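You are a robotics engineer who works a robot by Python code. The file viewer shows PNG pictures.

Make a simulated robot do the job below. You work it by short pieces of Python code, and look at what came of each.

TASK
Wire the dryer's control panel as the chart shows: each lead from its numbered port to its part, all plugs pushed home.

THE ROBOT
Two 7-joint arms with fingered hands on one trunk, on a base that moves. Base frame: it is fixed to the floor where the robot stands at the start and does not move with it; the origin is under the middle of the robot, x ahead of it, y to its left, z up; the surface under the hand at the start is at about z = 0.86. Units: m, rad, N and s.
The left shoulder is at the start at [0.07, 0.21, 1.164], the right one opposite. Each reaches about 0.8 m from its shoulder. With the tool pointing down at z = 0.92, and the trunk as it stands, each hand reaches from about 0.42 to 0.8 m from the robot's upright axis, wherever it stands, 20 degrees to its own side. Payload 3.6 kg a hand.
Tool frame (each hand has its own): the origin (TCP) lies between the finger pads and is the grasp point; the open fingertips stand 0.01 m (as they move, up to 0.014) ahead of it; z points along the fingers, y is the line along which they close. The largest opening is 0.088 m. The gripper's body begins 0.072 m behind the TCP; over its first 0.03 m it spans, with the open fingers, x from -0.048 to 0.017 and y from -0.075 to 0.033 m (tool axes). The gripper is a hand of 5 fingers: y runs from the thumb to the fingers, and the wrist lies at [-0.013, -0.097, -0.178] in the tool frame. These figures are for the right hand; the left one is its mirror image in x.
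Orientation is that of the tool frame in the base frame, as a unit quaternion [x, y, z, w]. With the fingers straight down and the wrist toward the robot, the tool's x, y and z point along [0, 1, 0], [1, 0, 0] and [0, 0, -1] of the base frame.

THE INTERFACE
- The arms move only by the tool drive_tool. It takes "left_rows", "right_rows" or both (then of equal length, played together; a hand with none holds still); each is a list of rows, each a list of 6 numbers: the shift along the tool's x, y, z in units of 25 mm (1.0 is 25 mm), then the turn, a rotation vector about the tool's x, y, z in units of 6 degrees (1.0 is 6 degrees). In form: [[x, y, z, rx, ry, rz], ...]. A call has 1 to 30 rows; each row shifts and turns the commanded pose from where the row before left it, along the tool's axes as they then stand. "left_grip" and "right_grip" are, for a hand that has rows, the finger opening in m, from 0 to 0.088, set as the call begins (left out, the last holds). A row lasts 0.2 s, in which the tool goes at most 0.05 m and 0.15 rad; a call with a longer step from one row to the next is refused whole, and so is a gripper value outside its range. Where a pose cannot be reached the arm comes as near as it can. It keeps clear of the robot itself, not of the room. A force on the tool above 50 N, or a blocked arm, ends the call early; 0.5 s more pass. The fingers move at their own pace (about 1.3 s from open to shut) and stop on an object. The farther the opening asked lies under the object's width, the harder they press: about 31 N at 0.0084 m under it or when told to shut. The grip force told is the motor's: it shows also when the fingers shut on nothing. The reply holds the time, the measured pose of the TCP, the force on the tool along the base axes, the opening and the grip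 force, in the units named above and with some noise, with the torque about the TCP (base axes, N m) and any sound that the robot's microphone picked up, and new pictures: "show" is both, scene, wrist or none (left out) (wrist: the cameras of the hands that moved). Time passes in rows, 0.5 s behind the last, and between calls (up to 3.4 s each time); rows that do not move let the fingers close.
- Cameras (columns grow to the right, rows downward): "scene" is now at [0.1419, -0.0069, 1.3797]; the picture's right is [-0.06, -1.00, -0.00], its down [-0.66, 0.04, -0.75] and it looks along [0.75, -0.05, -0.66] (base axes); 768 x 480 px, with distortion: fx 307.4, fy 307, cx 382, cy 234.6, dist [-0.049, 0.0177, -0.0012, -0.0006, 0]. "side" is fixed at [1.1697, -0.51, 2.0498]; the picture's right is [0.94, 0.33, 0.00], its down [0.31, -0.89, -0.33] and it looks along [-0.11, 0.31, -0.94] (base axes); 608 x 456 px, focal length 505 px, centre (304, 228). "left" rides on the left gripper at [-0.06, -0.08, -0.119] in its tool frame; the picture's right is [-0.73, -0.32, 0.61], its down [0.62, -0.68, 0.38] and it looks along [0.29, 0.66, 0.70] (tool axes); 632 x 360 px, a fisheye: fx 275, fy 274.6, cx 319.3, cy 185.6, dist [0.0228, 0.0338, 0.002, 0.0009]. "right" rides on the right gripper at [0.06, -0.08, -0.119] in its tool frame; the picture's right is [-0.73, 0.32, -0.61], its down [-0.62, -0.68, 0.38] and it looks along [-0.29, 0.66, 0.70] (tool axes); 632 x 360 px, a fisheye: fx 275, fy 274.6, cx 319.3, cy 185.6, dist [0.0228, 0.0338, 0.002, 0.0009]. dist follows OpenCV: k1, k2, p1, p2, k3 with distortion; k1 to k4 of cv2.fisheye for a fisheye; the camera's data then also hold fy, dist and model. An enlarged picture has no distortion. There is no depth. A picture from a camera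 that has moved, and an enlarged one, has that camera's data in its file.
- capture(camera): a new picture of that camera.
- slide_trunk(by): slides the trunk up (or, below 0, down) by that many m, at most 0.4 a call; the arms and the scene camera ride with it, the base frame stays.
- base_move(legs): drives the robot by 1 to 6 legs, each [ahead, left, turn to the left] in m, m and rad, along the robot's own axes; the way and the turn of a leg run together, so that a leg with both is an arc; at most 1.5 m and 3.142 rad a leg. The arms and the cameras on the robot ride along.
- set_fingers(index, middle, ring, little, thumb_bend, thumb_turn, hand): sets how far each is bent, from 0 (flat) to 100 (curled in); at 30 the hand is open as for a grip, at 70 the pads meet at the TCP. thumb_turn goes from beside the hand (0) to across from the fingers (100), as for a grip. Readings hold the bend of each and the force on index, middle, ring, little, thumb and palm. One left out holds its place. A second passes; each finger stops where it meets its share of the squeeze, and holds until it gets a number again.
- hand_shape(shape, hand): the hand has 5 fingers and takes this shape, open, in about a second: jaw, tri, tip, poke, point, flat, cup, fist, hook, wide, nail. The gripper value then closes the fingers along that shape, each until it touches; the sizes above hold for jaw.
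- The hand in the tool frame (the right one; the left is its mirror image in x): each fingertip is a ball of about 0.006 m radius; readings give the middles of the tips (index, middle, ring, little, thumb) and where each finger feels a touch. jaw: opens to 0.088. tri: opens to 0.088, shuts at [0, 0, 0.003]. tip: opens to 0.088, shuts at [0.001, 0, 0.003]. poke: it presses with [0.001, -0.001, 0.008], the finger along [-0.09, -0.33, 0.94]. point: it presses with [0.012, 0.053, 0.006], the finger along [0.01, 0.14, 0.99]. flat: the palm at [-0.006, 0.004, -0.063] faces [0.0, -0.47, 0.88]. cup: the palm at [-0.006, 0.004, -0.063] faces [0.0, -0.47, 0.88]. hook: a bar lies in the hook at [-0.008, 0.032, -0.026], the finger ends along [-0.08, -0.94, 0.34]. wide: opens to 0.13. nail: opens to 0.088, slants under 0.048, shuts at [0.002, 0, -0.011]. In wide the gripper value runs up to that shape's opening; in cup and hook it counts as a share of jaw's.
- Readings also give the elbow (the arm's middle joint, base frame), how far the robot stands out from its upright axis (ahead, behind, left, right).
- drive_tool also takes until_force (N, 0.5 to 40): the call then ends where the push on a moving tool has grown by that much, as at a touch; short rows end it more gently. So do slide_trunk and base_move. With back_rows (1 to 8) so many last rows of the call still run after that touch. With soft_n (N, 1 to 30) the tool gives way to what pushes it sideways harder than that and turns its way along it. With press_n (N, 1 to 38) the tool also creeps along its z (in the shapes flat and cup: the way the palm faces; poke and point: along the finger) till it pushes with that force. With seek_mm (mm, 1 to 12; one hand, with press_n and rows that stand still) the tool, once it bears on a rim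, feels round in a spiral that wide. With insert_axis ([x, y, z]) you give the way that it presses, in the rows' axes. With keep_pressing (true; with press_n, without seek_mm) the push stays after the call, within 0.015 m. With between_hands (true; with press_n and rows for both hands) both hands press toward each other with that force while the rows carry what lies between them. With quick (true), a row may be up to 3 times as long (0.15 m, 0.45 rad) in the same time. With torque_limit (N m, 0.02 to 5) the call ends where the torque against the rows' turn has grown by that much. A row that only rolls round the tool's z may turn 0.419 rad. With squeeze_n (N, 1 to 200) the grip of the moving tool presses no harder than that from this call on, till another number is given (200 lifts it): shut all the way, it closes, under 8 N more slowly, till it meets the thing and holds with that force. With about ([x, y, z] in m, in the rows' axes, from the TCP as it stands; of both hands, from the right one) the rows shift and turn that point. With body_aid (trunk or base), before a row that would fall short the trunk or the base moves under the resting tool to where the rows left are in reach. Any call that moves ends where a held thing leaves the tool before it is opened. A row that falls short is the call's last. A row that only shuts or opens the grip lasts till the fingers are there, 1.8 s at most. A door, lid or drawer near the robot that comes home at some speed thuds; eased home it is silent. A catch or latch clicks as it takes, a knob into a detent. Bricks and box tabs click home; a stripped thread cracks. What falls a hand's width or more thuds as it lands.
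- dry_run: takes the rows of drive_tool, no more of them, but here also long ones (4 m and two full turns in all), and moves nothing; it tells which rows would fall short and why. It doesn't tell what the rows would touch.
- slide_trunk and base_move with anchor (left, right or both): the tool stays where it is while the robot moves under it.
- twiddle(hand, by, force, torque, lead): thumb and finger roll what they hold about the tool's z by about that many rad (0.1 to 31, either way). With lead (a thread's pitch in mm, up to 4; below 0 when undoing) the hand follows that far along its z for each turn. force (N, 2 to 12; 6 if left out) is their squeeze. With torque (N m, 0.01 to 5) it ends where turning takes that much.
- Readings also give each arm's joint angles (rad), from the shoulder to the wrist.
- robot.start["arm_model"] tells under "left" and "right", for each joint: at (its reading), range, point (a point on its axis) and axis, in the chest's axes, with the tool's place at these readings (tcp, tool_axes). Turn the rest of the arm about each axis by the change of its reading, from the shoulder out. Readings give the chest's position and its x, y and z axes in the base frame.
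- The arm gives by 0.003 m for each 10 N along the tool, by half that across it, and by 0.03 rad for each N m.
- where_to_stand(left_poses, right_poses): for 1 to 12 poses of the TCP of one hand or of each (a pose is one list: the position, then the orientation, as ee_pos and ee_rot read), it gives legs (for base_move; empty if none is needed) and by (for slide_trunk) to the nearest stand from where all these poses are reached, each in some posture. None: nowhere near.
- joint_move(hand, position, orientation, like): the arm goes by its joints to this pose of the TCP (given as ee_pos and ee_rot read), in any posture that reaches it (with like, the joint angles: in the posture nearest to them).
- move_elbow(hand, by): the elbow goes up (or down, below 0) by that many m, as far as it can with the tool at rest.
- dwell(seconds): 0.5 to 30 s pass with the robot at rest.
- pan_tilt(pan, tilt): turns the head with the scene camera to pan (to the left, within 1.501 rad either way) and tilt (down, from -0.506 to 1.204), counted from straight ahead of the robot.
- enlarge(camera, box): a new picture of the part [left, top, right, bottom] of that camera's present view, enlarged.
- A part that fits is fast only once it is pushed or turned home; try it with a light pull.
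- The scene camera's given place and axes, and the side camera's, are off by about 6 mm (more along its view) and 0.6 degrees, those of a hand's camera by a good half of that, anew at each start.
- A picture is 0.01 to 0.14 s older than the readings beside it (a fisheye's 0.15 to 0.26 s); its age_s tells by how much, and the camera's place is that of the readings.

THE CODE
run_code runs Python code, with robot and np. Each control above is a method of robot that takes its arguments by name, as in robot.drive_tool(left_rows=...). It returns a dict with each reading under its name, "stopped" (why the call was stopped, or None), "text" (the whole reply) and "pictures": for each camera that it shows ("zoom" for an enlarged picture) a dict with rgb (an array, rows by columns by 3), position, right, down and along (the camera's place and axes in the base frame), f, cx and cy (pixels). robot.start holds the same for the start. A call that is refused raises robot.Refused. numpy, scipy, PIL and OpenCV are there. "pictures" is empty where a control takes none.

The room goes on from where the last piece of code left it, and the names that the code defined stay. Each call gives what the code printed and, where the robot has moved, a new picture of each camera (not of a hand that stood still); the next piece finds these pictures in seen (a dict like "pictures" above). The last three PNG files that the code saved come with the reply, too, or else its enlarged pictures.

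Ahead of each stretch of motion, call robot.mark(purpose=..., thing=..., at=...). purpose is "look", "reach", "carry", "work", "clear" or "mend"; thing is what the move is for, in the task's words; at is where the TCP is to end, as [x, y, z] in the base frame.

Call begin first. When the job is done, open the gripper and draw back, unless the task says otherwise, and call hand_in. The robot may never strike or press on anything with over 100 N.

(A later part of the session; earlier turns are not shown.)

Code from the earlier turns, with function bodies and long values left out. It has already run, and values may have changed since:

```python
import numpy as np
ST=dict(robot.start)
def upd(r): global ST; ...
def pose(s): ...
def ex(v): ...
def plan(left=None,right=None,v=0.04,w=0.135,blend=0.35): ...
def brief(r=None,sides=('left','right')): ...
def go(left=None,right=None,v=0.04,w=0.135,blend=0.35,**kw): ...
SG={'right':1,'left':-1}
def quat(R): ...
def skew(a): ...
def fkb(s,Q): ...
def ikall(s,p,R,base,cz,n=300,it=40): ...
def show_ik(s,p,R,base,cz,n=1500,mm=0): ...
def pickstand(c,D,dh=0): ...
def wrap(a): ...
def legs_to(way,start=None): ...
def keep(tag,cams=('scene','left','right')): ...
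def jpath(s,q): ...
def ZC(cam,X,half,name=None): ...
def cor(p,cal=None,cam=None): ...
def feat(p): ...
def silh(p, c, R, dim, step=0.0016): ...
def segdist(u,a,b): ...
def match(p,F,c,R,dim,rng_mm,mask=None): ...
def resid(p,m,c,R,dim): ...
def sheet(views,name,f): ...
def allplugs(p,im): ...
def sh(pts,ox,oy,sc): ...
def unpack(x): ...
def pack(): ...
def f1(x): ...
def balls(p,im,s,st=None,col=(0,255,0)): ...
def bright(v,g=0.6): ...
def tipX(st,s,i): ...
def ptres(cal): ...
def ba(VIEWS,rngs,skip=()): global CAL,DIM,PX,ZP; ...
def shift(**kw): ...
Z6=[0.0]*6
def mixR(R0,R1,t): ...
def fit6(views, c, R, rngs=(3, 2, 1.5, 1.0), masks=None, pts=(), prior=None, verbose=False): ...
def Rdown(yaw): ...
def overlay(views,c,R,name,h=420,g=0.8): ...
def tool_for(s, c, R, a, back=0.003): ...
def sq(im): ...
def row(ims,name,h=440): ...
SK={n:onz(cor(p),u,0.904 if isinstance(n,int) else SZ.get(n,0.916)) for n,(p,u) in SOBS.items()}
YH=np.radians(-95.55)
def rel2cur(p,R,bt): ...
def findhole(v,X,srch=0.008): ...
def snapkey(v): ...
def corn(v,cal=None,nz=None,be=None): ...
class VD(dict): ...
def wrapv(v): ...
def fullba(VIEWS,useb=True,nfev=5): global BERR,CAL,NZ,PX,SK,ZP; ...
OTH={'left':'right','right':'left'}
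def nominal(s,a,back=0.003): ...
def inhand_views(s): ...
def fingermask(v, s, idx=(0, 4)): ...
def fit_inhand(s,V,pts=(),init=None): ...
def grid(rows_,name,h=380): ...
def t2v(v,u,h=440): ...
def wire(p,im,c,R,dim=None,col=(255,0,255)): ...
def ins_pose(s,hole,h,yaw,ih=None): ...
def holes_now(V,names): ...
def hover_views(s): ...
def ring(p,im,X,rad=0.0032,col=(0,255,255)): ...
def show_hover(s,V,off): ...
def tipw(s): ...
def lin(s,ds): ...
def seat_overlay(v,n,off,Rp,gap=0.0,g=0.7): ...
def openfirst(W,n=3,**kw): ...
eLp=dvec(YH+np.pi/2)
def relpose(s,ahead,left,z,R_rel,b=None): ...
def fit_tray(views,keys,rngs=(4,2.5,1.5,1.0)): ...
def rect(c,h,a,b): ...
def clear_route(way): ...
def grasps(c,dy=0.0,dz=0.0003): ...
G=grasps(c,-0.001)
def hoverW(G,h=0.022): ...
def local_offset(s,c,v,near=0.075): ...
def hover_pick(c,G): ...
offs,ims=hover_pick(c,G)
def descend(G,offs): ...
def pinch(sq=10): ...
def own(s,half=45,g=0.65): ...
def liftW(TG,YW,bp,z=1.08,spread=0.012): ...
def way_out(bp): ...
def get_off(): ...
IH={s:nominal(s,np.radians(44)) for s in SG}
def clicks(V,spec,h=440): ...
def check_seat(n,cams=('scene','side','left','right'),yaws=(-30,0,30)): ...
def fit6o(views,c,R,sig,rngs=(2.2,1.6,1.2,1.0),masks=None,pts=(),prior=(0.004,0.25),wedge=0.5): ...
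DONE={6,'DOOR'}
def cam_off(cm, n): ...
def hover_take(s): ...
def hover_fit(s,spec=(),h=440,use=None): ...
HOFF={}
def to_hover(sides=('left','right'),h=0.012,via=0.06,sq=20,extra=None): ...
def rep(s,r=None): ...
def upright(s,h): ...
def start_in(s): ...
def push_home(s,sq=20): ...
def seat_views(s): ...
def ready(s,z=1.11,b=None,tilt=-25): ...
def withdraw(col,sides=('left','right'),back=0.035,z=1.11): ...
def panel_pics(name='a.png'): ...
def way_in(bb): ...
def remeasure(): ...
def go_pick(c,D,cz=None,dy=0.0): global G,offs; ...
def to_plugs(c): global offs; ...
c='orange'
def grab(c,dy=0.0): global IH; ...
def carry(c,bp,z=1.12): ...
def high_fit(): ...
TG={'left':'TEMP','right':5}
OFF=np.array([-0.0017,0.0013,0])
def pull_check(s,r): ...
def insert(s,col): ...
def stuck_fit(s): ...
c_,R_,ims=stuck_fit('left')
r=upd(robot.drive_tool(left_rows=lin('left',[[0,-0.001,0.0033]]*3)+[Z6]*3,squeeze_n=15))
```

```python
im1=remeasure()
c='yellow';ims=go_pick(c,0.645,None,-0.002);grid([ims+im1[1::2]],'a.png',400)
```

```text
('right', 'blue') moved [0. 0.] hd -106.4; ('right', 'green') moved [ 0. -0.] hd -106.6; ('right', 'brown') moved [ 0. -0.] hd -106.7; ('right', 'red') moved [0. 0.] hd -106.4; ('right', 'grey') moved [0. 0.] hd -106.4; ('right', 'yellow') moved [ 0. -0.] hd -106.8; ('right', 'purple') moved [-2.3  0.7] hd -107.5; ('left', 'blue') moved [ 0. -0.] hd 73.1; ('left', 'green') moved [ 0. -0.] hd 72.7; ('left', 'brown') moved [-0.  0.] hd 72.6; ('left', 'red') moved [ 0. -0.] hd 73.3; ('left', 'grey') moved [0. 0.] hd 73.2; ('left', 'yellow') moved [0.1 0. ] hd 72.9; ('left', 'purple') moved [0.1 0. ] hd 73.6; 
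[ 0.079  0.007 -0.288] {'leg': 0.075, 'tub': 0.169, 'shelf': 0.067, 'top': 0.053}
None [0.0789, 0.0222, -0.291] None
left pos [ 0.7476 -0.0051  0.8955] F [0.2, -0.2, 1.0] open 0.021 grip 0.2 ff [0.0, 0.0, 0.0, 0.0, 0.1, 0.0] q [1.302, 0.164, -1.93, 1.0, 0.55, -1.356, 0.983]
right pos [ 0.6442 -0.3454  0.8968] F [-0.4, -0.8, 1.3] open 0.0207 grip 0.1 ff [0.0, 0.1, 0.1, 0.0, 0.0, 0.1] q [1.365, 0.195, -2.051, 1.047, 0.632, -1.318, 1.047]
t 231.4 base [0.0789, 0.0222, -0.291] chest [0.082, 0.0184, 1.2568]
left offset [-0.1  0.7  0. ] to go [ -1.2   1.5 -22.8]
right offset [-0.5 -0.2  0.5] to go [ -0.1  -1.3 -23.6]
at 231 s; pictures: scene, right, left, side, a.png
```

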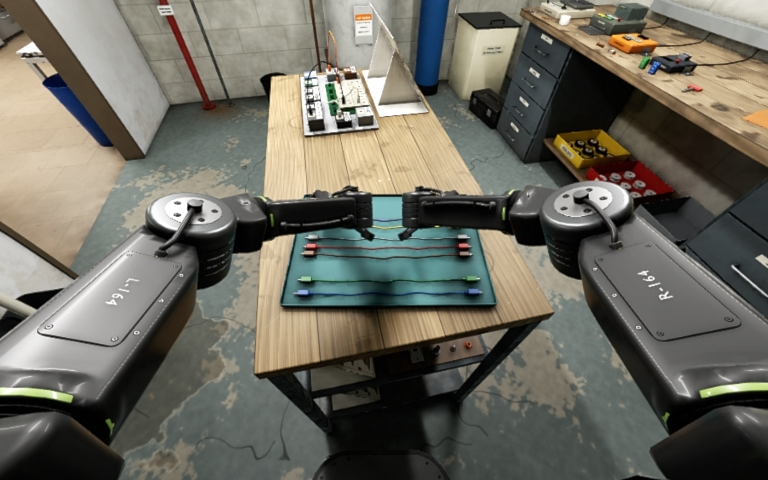

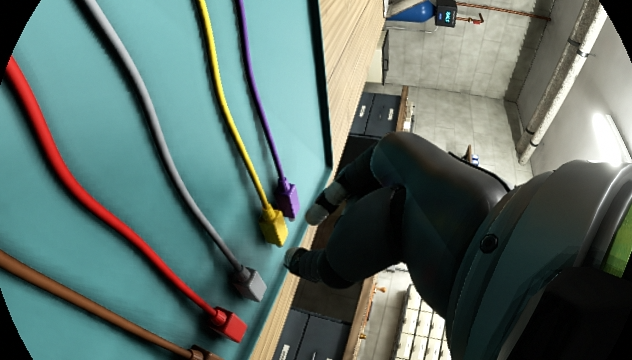

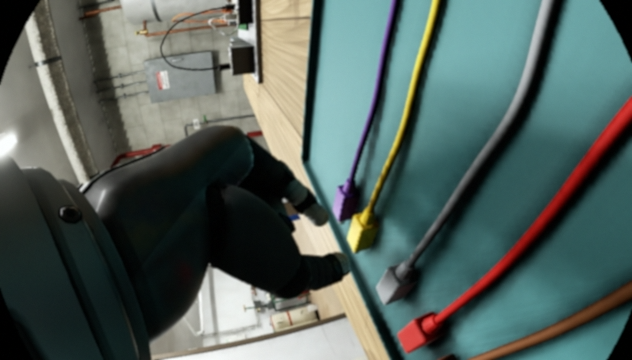

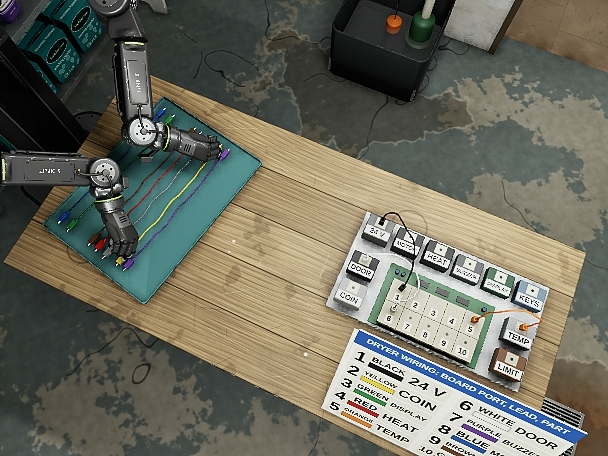

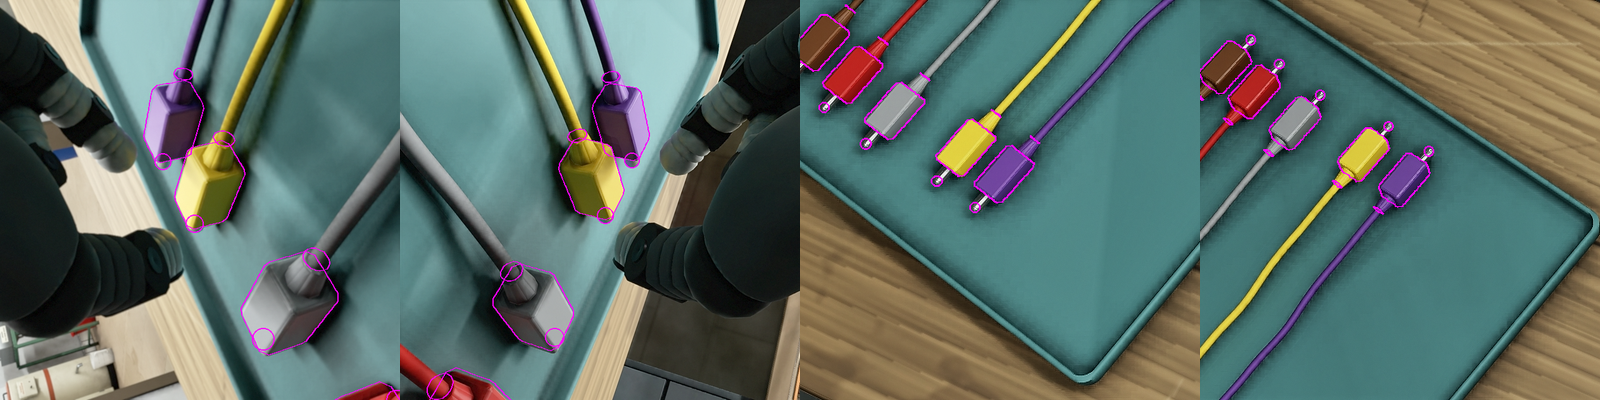

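```python
TG={'left':2,'right':'COIN'};YW={'left':YH,'right':YH};bp=(1.325,0.38,YH)
offs['right']=offs['right']-0.0012*G['right'][1][:,1]
if grab(c,0.0):
    carry(c,bp);grid([sum(high_fit(),[])],'a.png',316)
else: grid([[own(s) for s in('left','right')]],'a.png')
```

```text
right left to go [-1.5  0.3 -3.2] F [-0.4, -0.5, 0.5] ff [0.0, 0.0, 0.1, 0.0, 0.0, 0.0]
left left to go [-0.6  0.4 -2.4] F [0.1, 0.9, -0.7] ff [0.0, 0.0, 0.0, 0.0, 0.0, 0.0]
stop stopped in row 4 (left hand): the force on the tool changed by as much as was asked; the commanded pose now lies on the row's line, as far along as the tool got
NOT DOWN
at 233 s; pictures: scene, right, left, side, a.png
```

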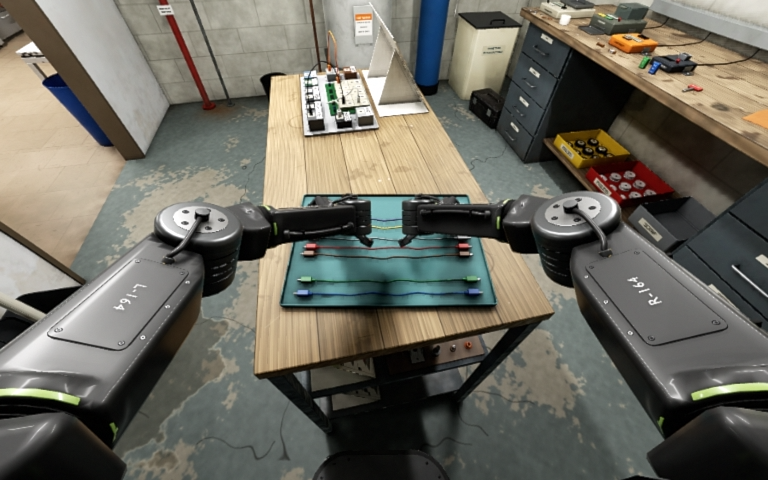

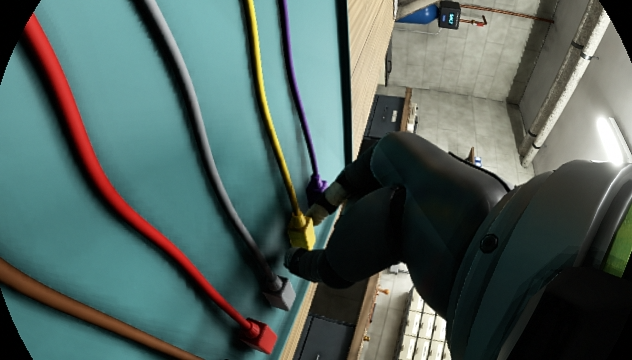

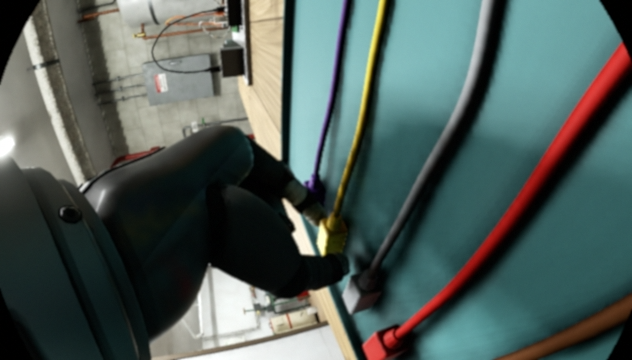

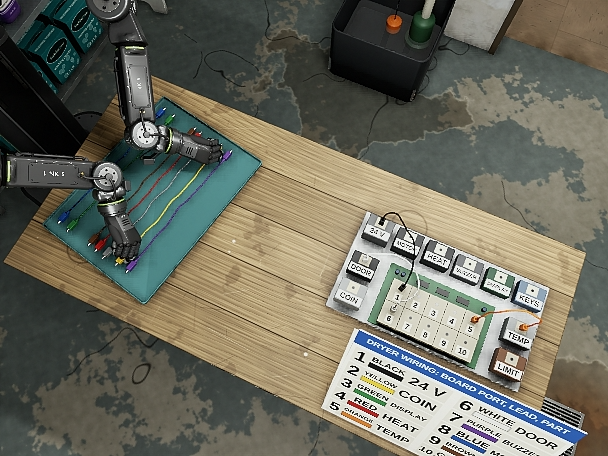

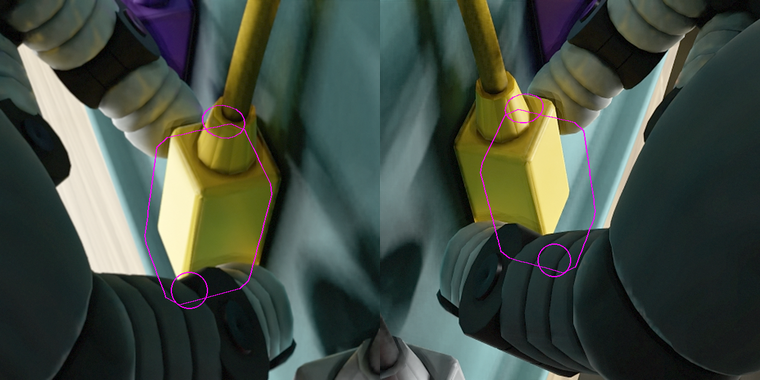

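```python
def check_pinch():
    global IH
    ok=True
    for s in SG:
        ti,tt=np.array(ST[s+'_fingertips'][0]),np.array(ST[s+'_fingertips'][4])
        if not(0.016<ti[1]-tt[1]<0.024 and abs(ti[0]-tt[0])<0.0045): ok=False;print(s,'ODD PINCH')
    IH={s:nominal(s,np.radians(44),0.004) for s in SG}
    return ok
rows=shift(left=[0,0,-0.0024],right=[0,0,-0.003])
r=upd(robot.drive_tool(**rows,until_force=5));print(r['stopped'],[((G[s][0]+offs[s]-pose(s)[0])*1000).round(1) for s in SG])
assert all(abs((G[s][0]+offs[s]-pose(s)[0])[2])<0.002 for s in SG)
pinch()
if check_pinch():
    carry(c,bp);grid([sum(high_fit(),[])],'a.png',316)
else: grid([[own(s) for s in('left','right')]],'a.png')
```

```text
None [array([-0.5,  0.7, -0.8]), array([ 1. , -0.9, -1.5])]
right open 0.009 grip 4.1 tips [0.001, 0.0083, 0.0027] [0.0001, -0.0104, 0.0015] F [0.01, 0.04, 0.94]
left open 0.0084 grip 10.4 tips [-0.0013, 0.0102, 0.0025] [-0.0008, -0.0096, 0.0018] F [0.02, 0.2, 0.37]
left pos [ 0.6631 -0.0569  1.1196] F [0.7, 0.8, -0.4] open 0.0101 grip 9.4 ff [9.3, 0.0, 0.1, 0.0, 9.2, 0.0] q [1.36, 0.892, -1.326, 1.827, 1.234, -0.764, 1.251]
right pos [ 0.662  -0.236   1.1187] F [0.1, -0.2, 0.0] open 0.0117 grip 4.5 ff [3.1, 0.2, 0.0, 0.1, 3.1, 0.0] q [1.482, 0.752, -1.471, 1.574, 1.386, -0.682, 1.131]
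t 240.6 base [0.0789, 0.0222, -0.291] chest [0.0817, 0.0199, 1.2552]
{'leg': 0.105, 'tub': 0.167, 'shelf': 0.07, 'top': 0.078}
None [1.3258, 0.3994, -1.663] None
left ih [0.4 0.2 5.9] axis [ 0.075  0.024 -0.997] cost 3.1 [[-0.1, 0.0], [1.2, 0.5], [-0.3, -0.4]]
right ih [-2.  -0.1  5.6] axis [-0.053  0.047 -0.997] cost 1.7 [[0.0, -0.0], [-1.2, 0.4], [0.8, 0.1]]
at 250 s; pictures: scene, right, left, side, a.png
```

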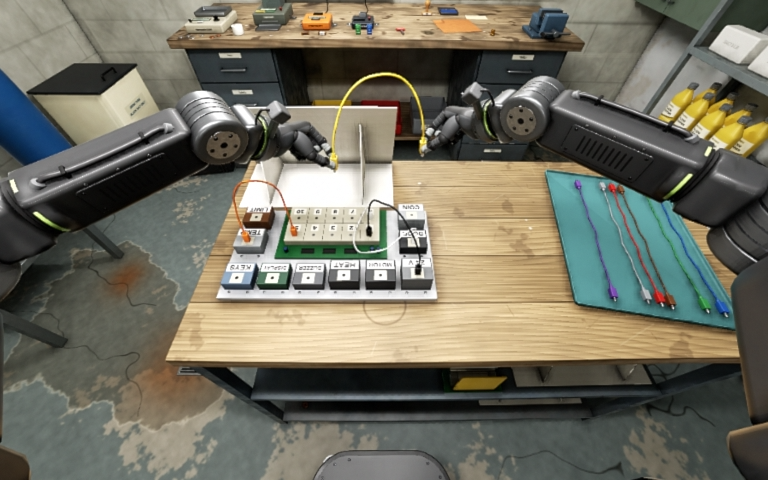

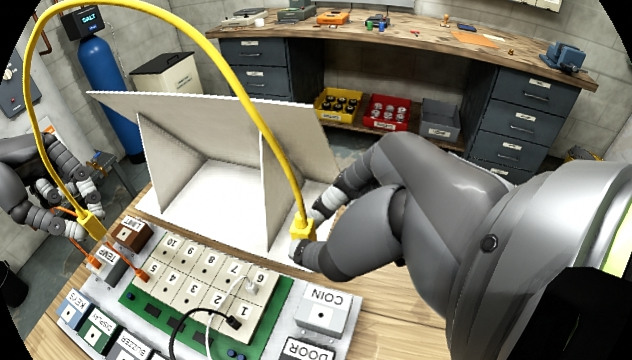

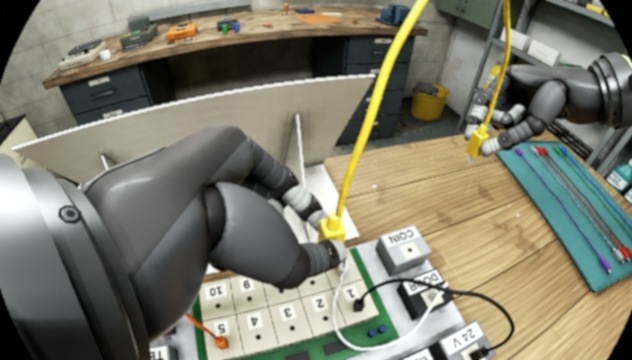

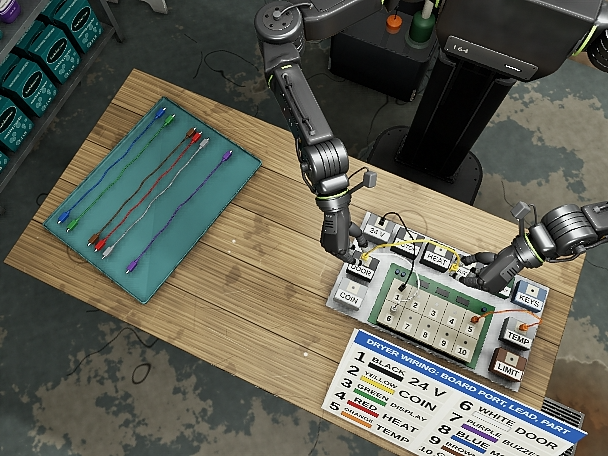

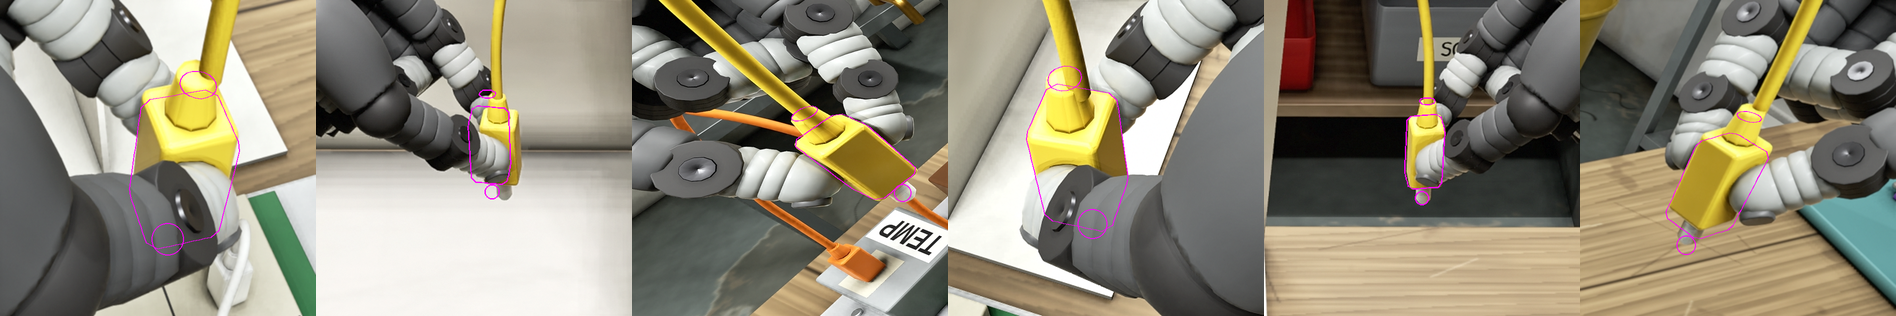

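```python
def ih0():
    out={}
    for s,c0 in(('left',[0.0,-0.0006,0.005]),('right',[-0.0017,-0.0005,0.0052])): out[s]=(np.array(c0),nominal(s,np.radians(42))[1])
    return out
def to_hover(sides=('left','right'),h=0.012,via=0.06,sq=18,side_in=None,extra=None):
    W={}
    for s in sides:
        d=np.array((side_in or {}).get(s,[0,0,0]),float);X=SK[TG[s]]+OFF
        W[s]=(extra or {}).get(s,[])+[ins_pose(s,X+d,via,YW[s])]+([ins_pose(s,X+d,h+0.006,YW[s])] if d.any() else [])+[ins_pose(s,X,h,YW[s])]
    d=robot.dry_run(**plan(**W,v=0.025))['text'];assert d.startswith('every'),d
    r=go(**W,v=0.025,squeeze_n=sq,until_force=6);brief(r,sides);return r
def measure(sides=('left','right'),name='a.png',h=400):
    for s in sides: hover_take(s)
    import io,contextlib
    with contextlib.redirect_stdout(io.StringIO()):
        for s in sides: hover_fit(s)
    grid([hover_fit(s) for s in sides],name,h)
IH=ih0()
r=to_hover(side_in={'left':0.012*eLp});measure()
```

```text
left pos [ 1.3498 -0.2101  0.9331] F [-1.3, 0.2, -0.4] open 0.0084 grip 17.9 ff [16.0, 0.1, 0.0, 0.0, 15.9, 0.0] q [1.04, 0.724, -1.421, 1.517, 1.019, -0.412, 1.18]
right pos [ 1.1939 -0.2433  0.9517] F [-0.8, 0.6, -0.8] open 0.0094 grip 8.5 ff [6.6, 0.1, 0.0, 0.0, 6.6, 0.0] q [1.204, 0.618, -1.552, 1.306, 1.325, -0.368, 0.979]
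t 258.2 base [1.3258, 0.3994, -1.663] chest [1.3255, 0.3932, 1.2541]
left 2 tip-hole [ 3.1 -1.3 12.4] axis [ 0.089  0.007 -0.996] ih [ 1.4 -2.3  7. ] cost 1.9 offs [('left', [-1.2, 2.5], 1), ('scene', [-2.7, 2.4], 6), ('right', [-0.6, 2.2], 4)] [[-0.3, 0.0], [0.3, -0.0], [-0.0, 0.0]]
right COIN tip-hole [ 0.2 -0.6 13.2] axis [-0.052  0.014 -0.999] ih [-2.5 -1.   5.2] cost 1.4 offs [('right', [-1.7, 1.3], 0), ('scene', [-2.7, 2.3], 1), ('left', [-1.2, 2.5], 1)] [[0.8, -0.3], [-0.2, -0.1], [0.1, 0.2]]
at 258 s; pictures: scene, right, left, side, a.png
```

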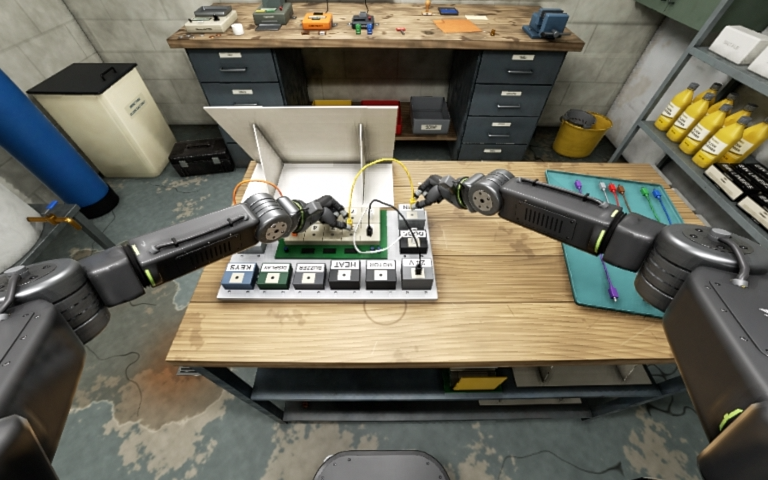

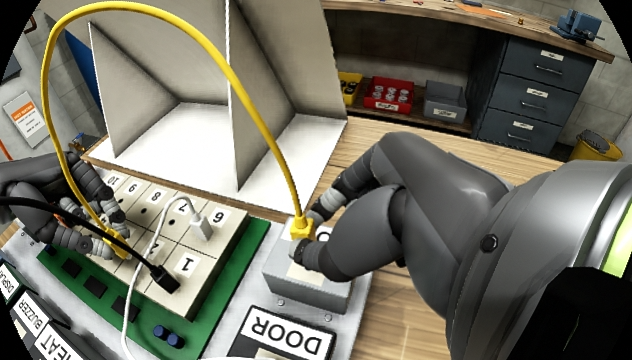

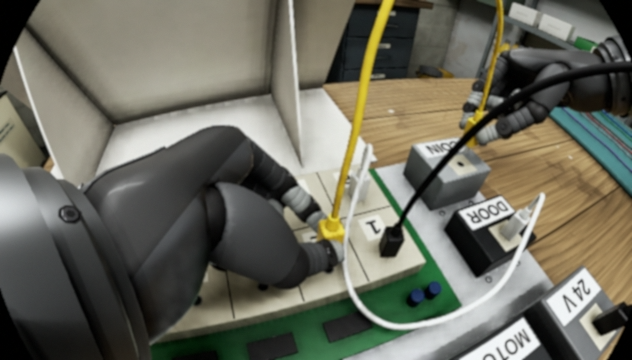

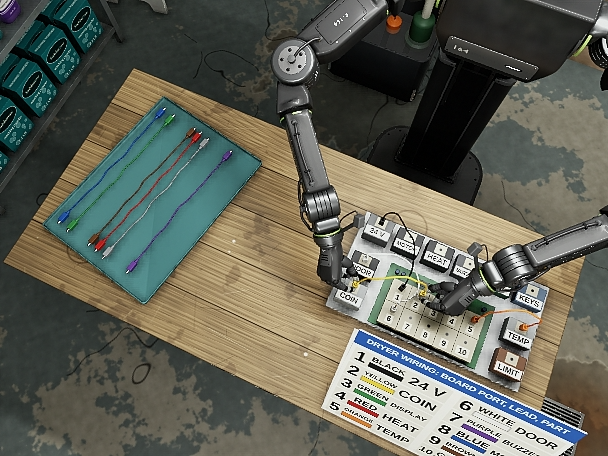

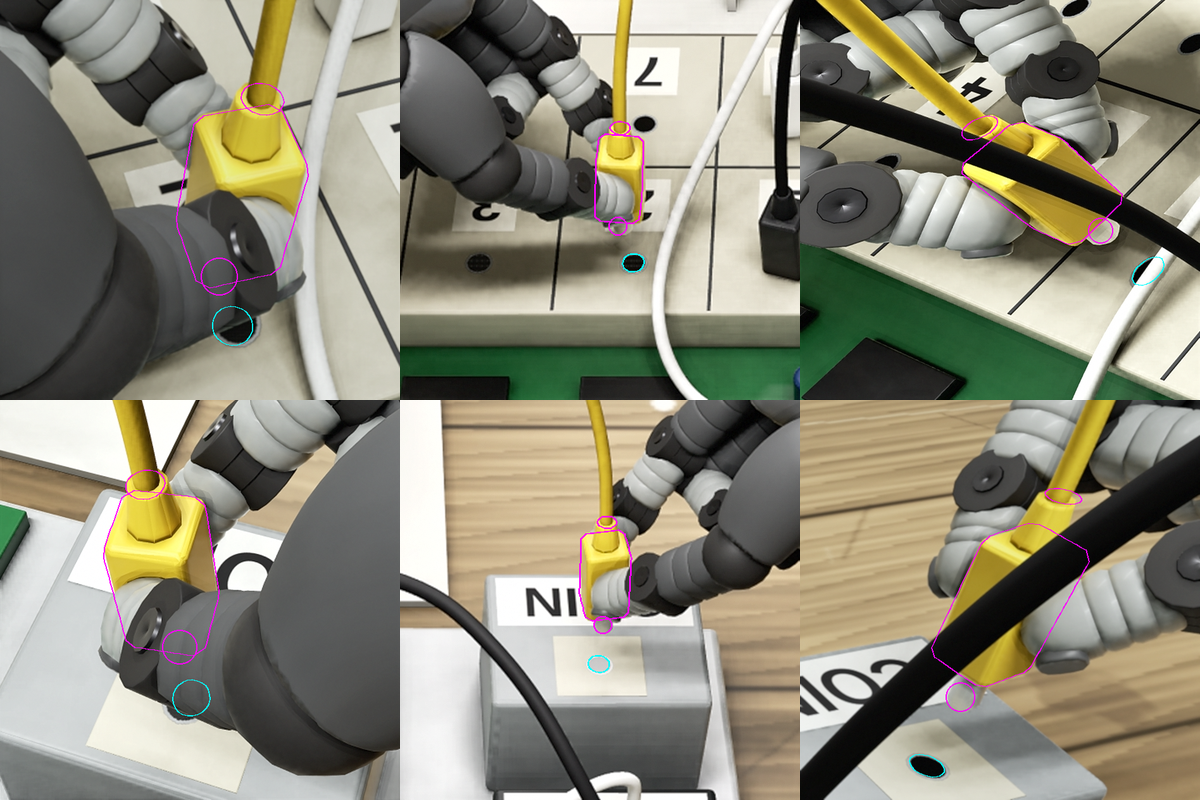

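```python
def push_home(s,sq=20):
    e=(tipw(s)-SK[TG[s]]-HOFF[s]);y=pose(s)[1][:,1]*[1,1,0]
    cr=-0.6*e*[1,1,0]-(0.0008 if s=='left' else 0.0003)*y
    r=upd(robot.drive_tool(**{s+'_rows':lin(s,[cr/4+[0,0,-0.0022]]*4+[[0,0,-0.002]]*3)+[Z6]*2},until_force=19,squeeze_n=sq));rep(s,r)
    return r
def both_in(c,order=('left','right')):
    ok=insert(order[0],c) and insert(order[1],c)
    grid([seat_views('left')+seat_views('right')],'b.png',316)
    return ok
if both_in(c): withdraw(c,z=1.125);panel_pics()
```

```text
left tip-hole [-0.8  0.1 -5.4] F [0.0, 0.3, 1.2] grip 18.3 tips [-0.0019, 0.0092, 0.0037] [0.0003, -0.0093, 0.0021] stop stopped in row 6 (left HEARD None
  left tip-hole [ -0.5   1.2 -14.1] F [2.4, -0.01, 12.52] grip 20.2 tips [-0.002, 0.0083, 0.0029] [-0.0018, -0.0086, 0.0015] stop  HEARD snap
  left tip-hole [ -0.2   1.4 -11. ] F [2.54, 1.85, -2.1] grip 20.6 tips [-0.0016, 0.0091, 0.0034] [-0.0002, -0.0092, 0.0014] stop  HEARD None
2 pull -2.1
  right tip-hole [ 0.2  1.1 -4.6] F [0.8, -0.6, 2.6] grip 13.8 tips [0.0006, 0.0076, 0.0029] [-0.0002, -0.0092, 0.0011] stop stopped in row 6 (righ HEARD None
  right tip-hole [ -0.9  -0.5 -11.1] F [-2.06, 1.51, 17.71] grip 19.6 tips [0.0012, 0.007, 0.0021] [0.0063, -0.0067, 0.0013] stop  HEARD None
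NO SNAP
at 268 s; pictures: scene, right, left, side, b.png
```

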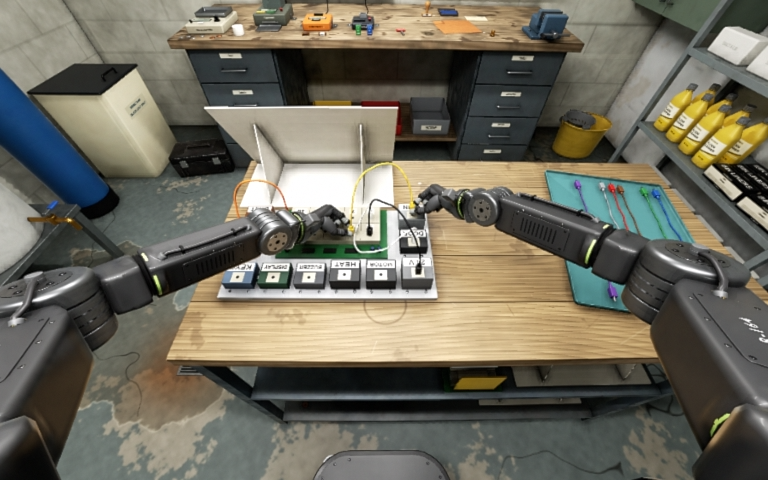

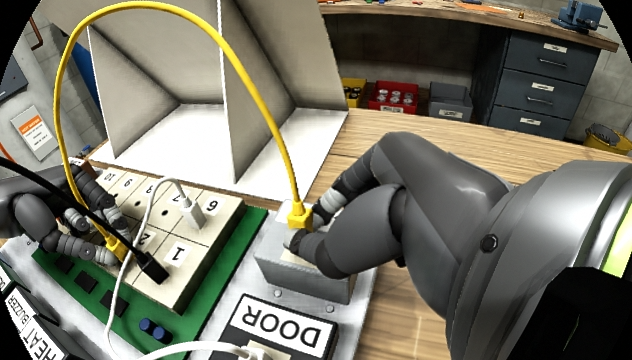

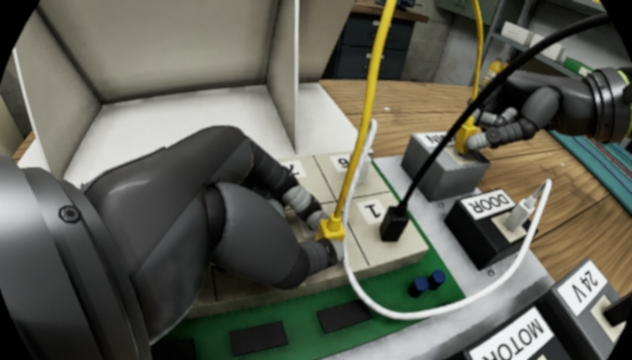

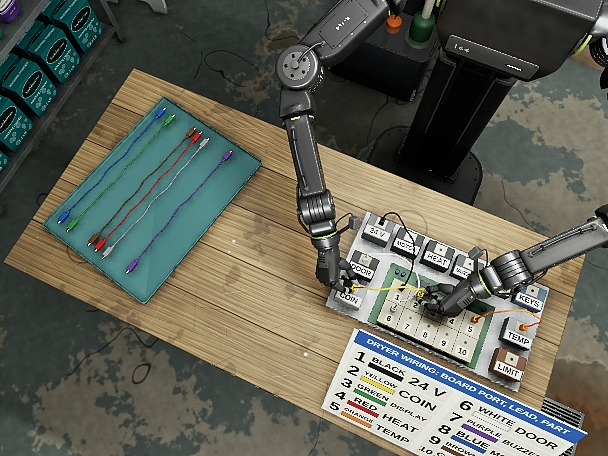

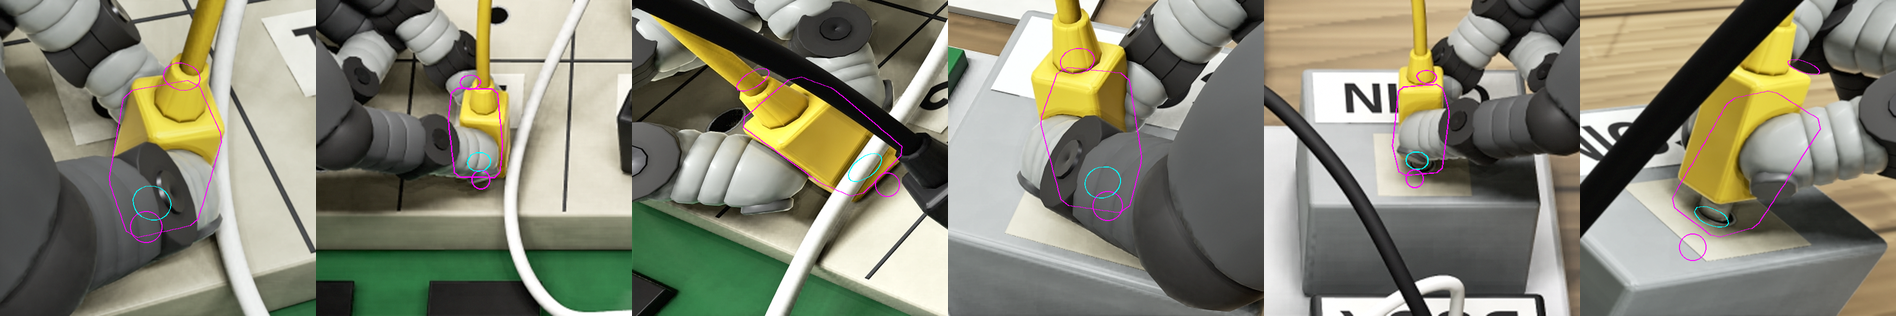

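```python
def stuck_fit(s,gaps=(0.001,0.005)):
    n=TG[s];X=SK[n]+HOFF[s]+[0,0,0.016];V=[]
    for cm,half in((s,50),('scene',20),(OTH[s],24),('side',18)):
        v=ZC(cm,X,half)
        if cm!='side': o,k=cam_off(cm,n);v['position']=v['position']-o
        V.append(v)
    Rp=pose(s)[1]@IH[s][1];y0=np.arctan2(Rp[1,1],Rp[0,1]);out=[]
    masks=[fingermask(dict(v,position=v['position']+HOFF[s]),s) for v in V]
    for g_ in gaps:
      for dy_ in(-0.25,0.25):
        for t in([0,0,0],[0.17,0,0]):
            R0=ex(t)@Rdown(y0+dy_);out.append(fit6o(V,SK[n]+[0,0,g_]-R0[:,0]*0.012,R0,[0.0006]*4,masks=masks,rngs=(2.2,1.5,1.0)))
    c_,R_,e,PV,o=min(out,key=lambda o:o[2])
    print(n,'front-socket',((c_+R_[:,0]*0.012-SK[n])*1000).round(1),'axis',R_[:,0].round(3),'yaw',np.degrees(np.arctan2(R_[1,1],R_[0,1])-y0).round(0),'cost %.1f'%e)
    return c_,R_,[ring(cor(v),wire(pv,bright(v,0.8),c_,R_),SK[n]) for v,pv in zip(V,PV)]
c_,R_,ims=stuck_fit('right');grid([ims],'a.png',460);print(ST['right_touch'],ST['right_finger forces'],ST['right_wrist_force'])
```

```text
COIN front-socket [2.1 0.8 2.7] axis [ 0.036  0.158 -0.987] yaw -11.0 cost 4.6
[[0.0007, 0.007, 0.002], None, None, None, [0.0055, -0.0032, 0.0015]] [17.7, 0.1, 0.0, 0.0, 21.6, 0.0] [-2.0, 1.6, 16.7]
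at 268 s; pictures: a.png
```

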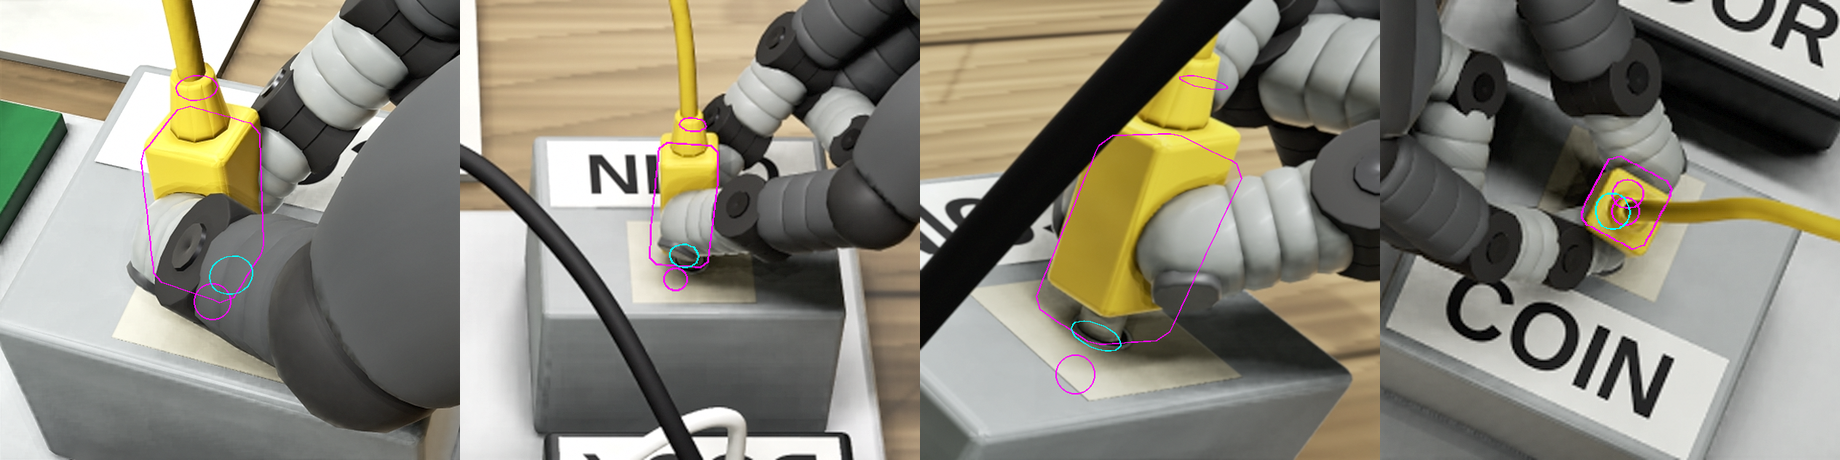

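```python
s='right'
r=upd(robot.drive_tool(right_rows=lin(s,[[0,0.0012,0.003],[0,0.0015,0.0025],[0,0.0008,0]])+[Z6]*2,squeeze_n=16));rep(s,r)
r=upd(robot.drive_tool(right_rows=lin(s,[[0,0.0002,-0.002]]*4)+[Z6]*2,until_force=13));rep(s,r)
grid([seat_views('right')+[ZC('side',SK['COIN']+[0,0,0.015],18)]],'a.png',420)
```

```text
right tip-hole [ 0.5  2.7 -9.6] F [-0.68, -0.11, 9.58] grip 15.8 tips [0.0023, 0.0069, 0.0027] [0.002, -0.0084, 0.0015] stop  HEARD None
  right tip-hole [ -0.2   1.5 -16.1] F [0.35, -1.38, 15.5] grip 15.6 tips [0.0023, 0.0069, 0.0027] [0.0014, -0.0081, 0.0004] stop  HEARD snap
at 271 s; pictures: scene, right, side, a.png
```

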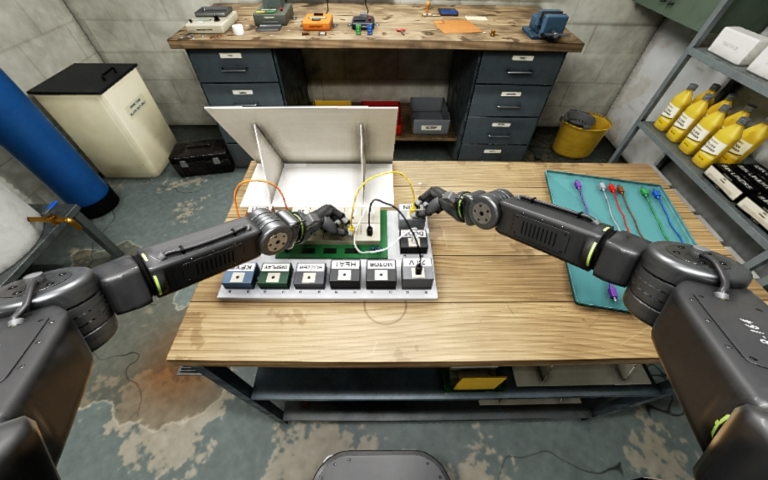

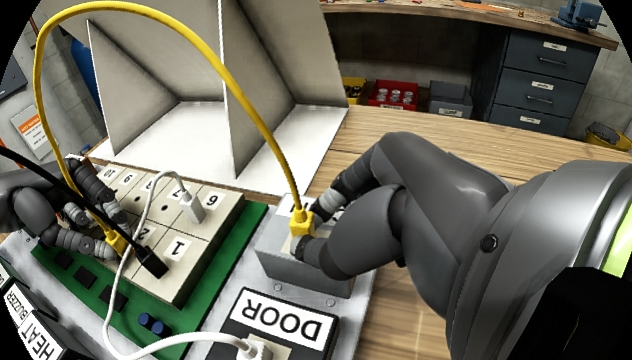

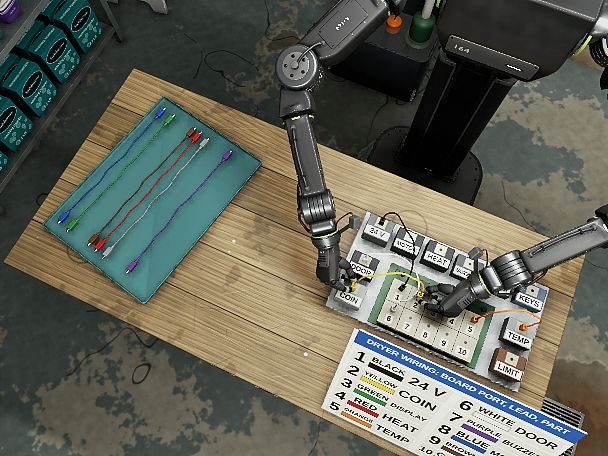

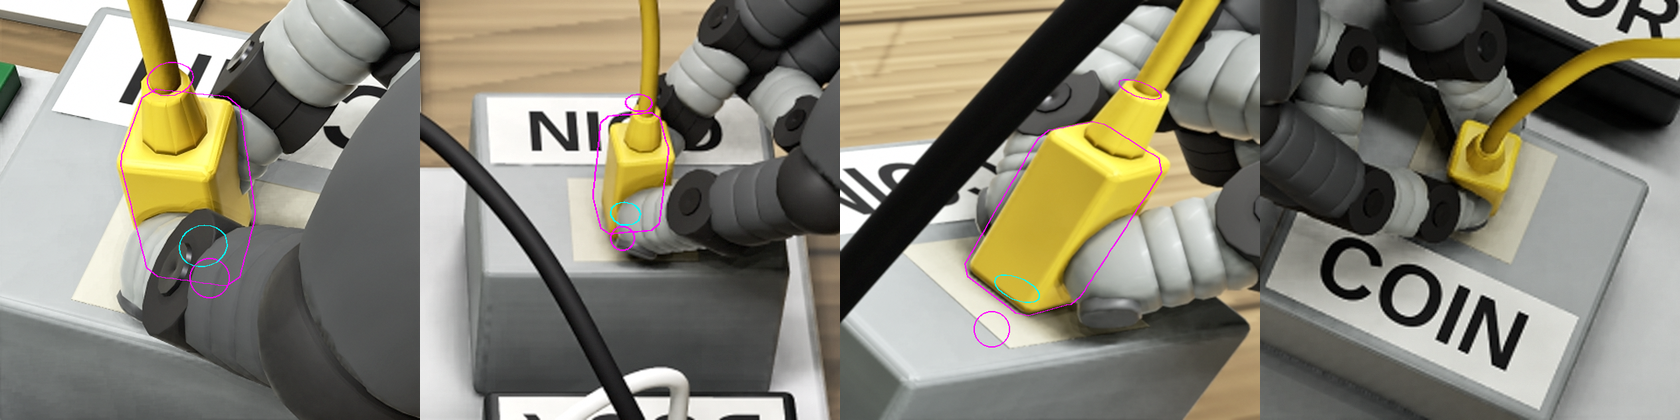

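```python
F=pull_check('right',r);print(F)
def push_home(s,sq=16):
    e=(tipw(s)-SK[TG[s]]-HOFF[s]);y=pose(s)[1][:,1]*[1,1,0]
    cr=-0.5*e*[1,1,0]-0.0018*y
    r=upd(robot.drive_tool(**{s+'_rows':lin(s,[cr/4+[0,0,-0.0022]]*4+[[0,0,-0.002]]*3)+[Z6]*2},until_force=19,squeeze_n=sq));rep(s,r)
    return r
if F<-1:
    DONE.add('COIN');withdraw(c,z=1.125);panel_pics()
```

```text
right tip-hole [  0.4   4.7 -13.2] F [1.19, -2.73, -1.19] grip 16.1 tips [0.0005, 0.0077, 0.0031] [-0.0022, -0.0076, 0.0014] stop  HEARD None
  right tip-hole [  1.2   2.  -10.9] F [1.47, -0.86, -6.51] grip 16.1 tips [0.0005, 0.0077, 0.0031] [-0.0027, -0.0079, 0.0005] stop  HEARD None
-6.51
left pos [ 1.4423 -0.1922  1.1265] F [0.8, 0.6, -1.2] open 0.0249 grip 0.1 ff [0.0, 0.0, 0.0, 0.0, 0.1, 0.0] q [1.48, 0.988, -1.36, 1.838, 1.283, -0.997, 1.058]
right pos [ 1.1016 -0.1583  1.1255] F [0.3, -0.2, 0.1] open 0.0251 grip 0.0 ff [0.1, 0.1, 0.0, 0.1, 0.0, 0.0] q [1.566, 1.014, -1.471, 1.848, 1.316, -0.942, 1.068]
t 278.7 base [1.3258, 0.3994, -1.663] chest [1.3263, 0.3935, 1.2542]
at 279 s; pictures: scene, right, left, side, a.png
```

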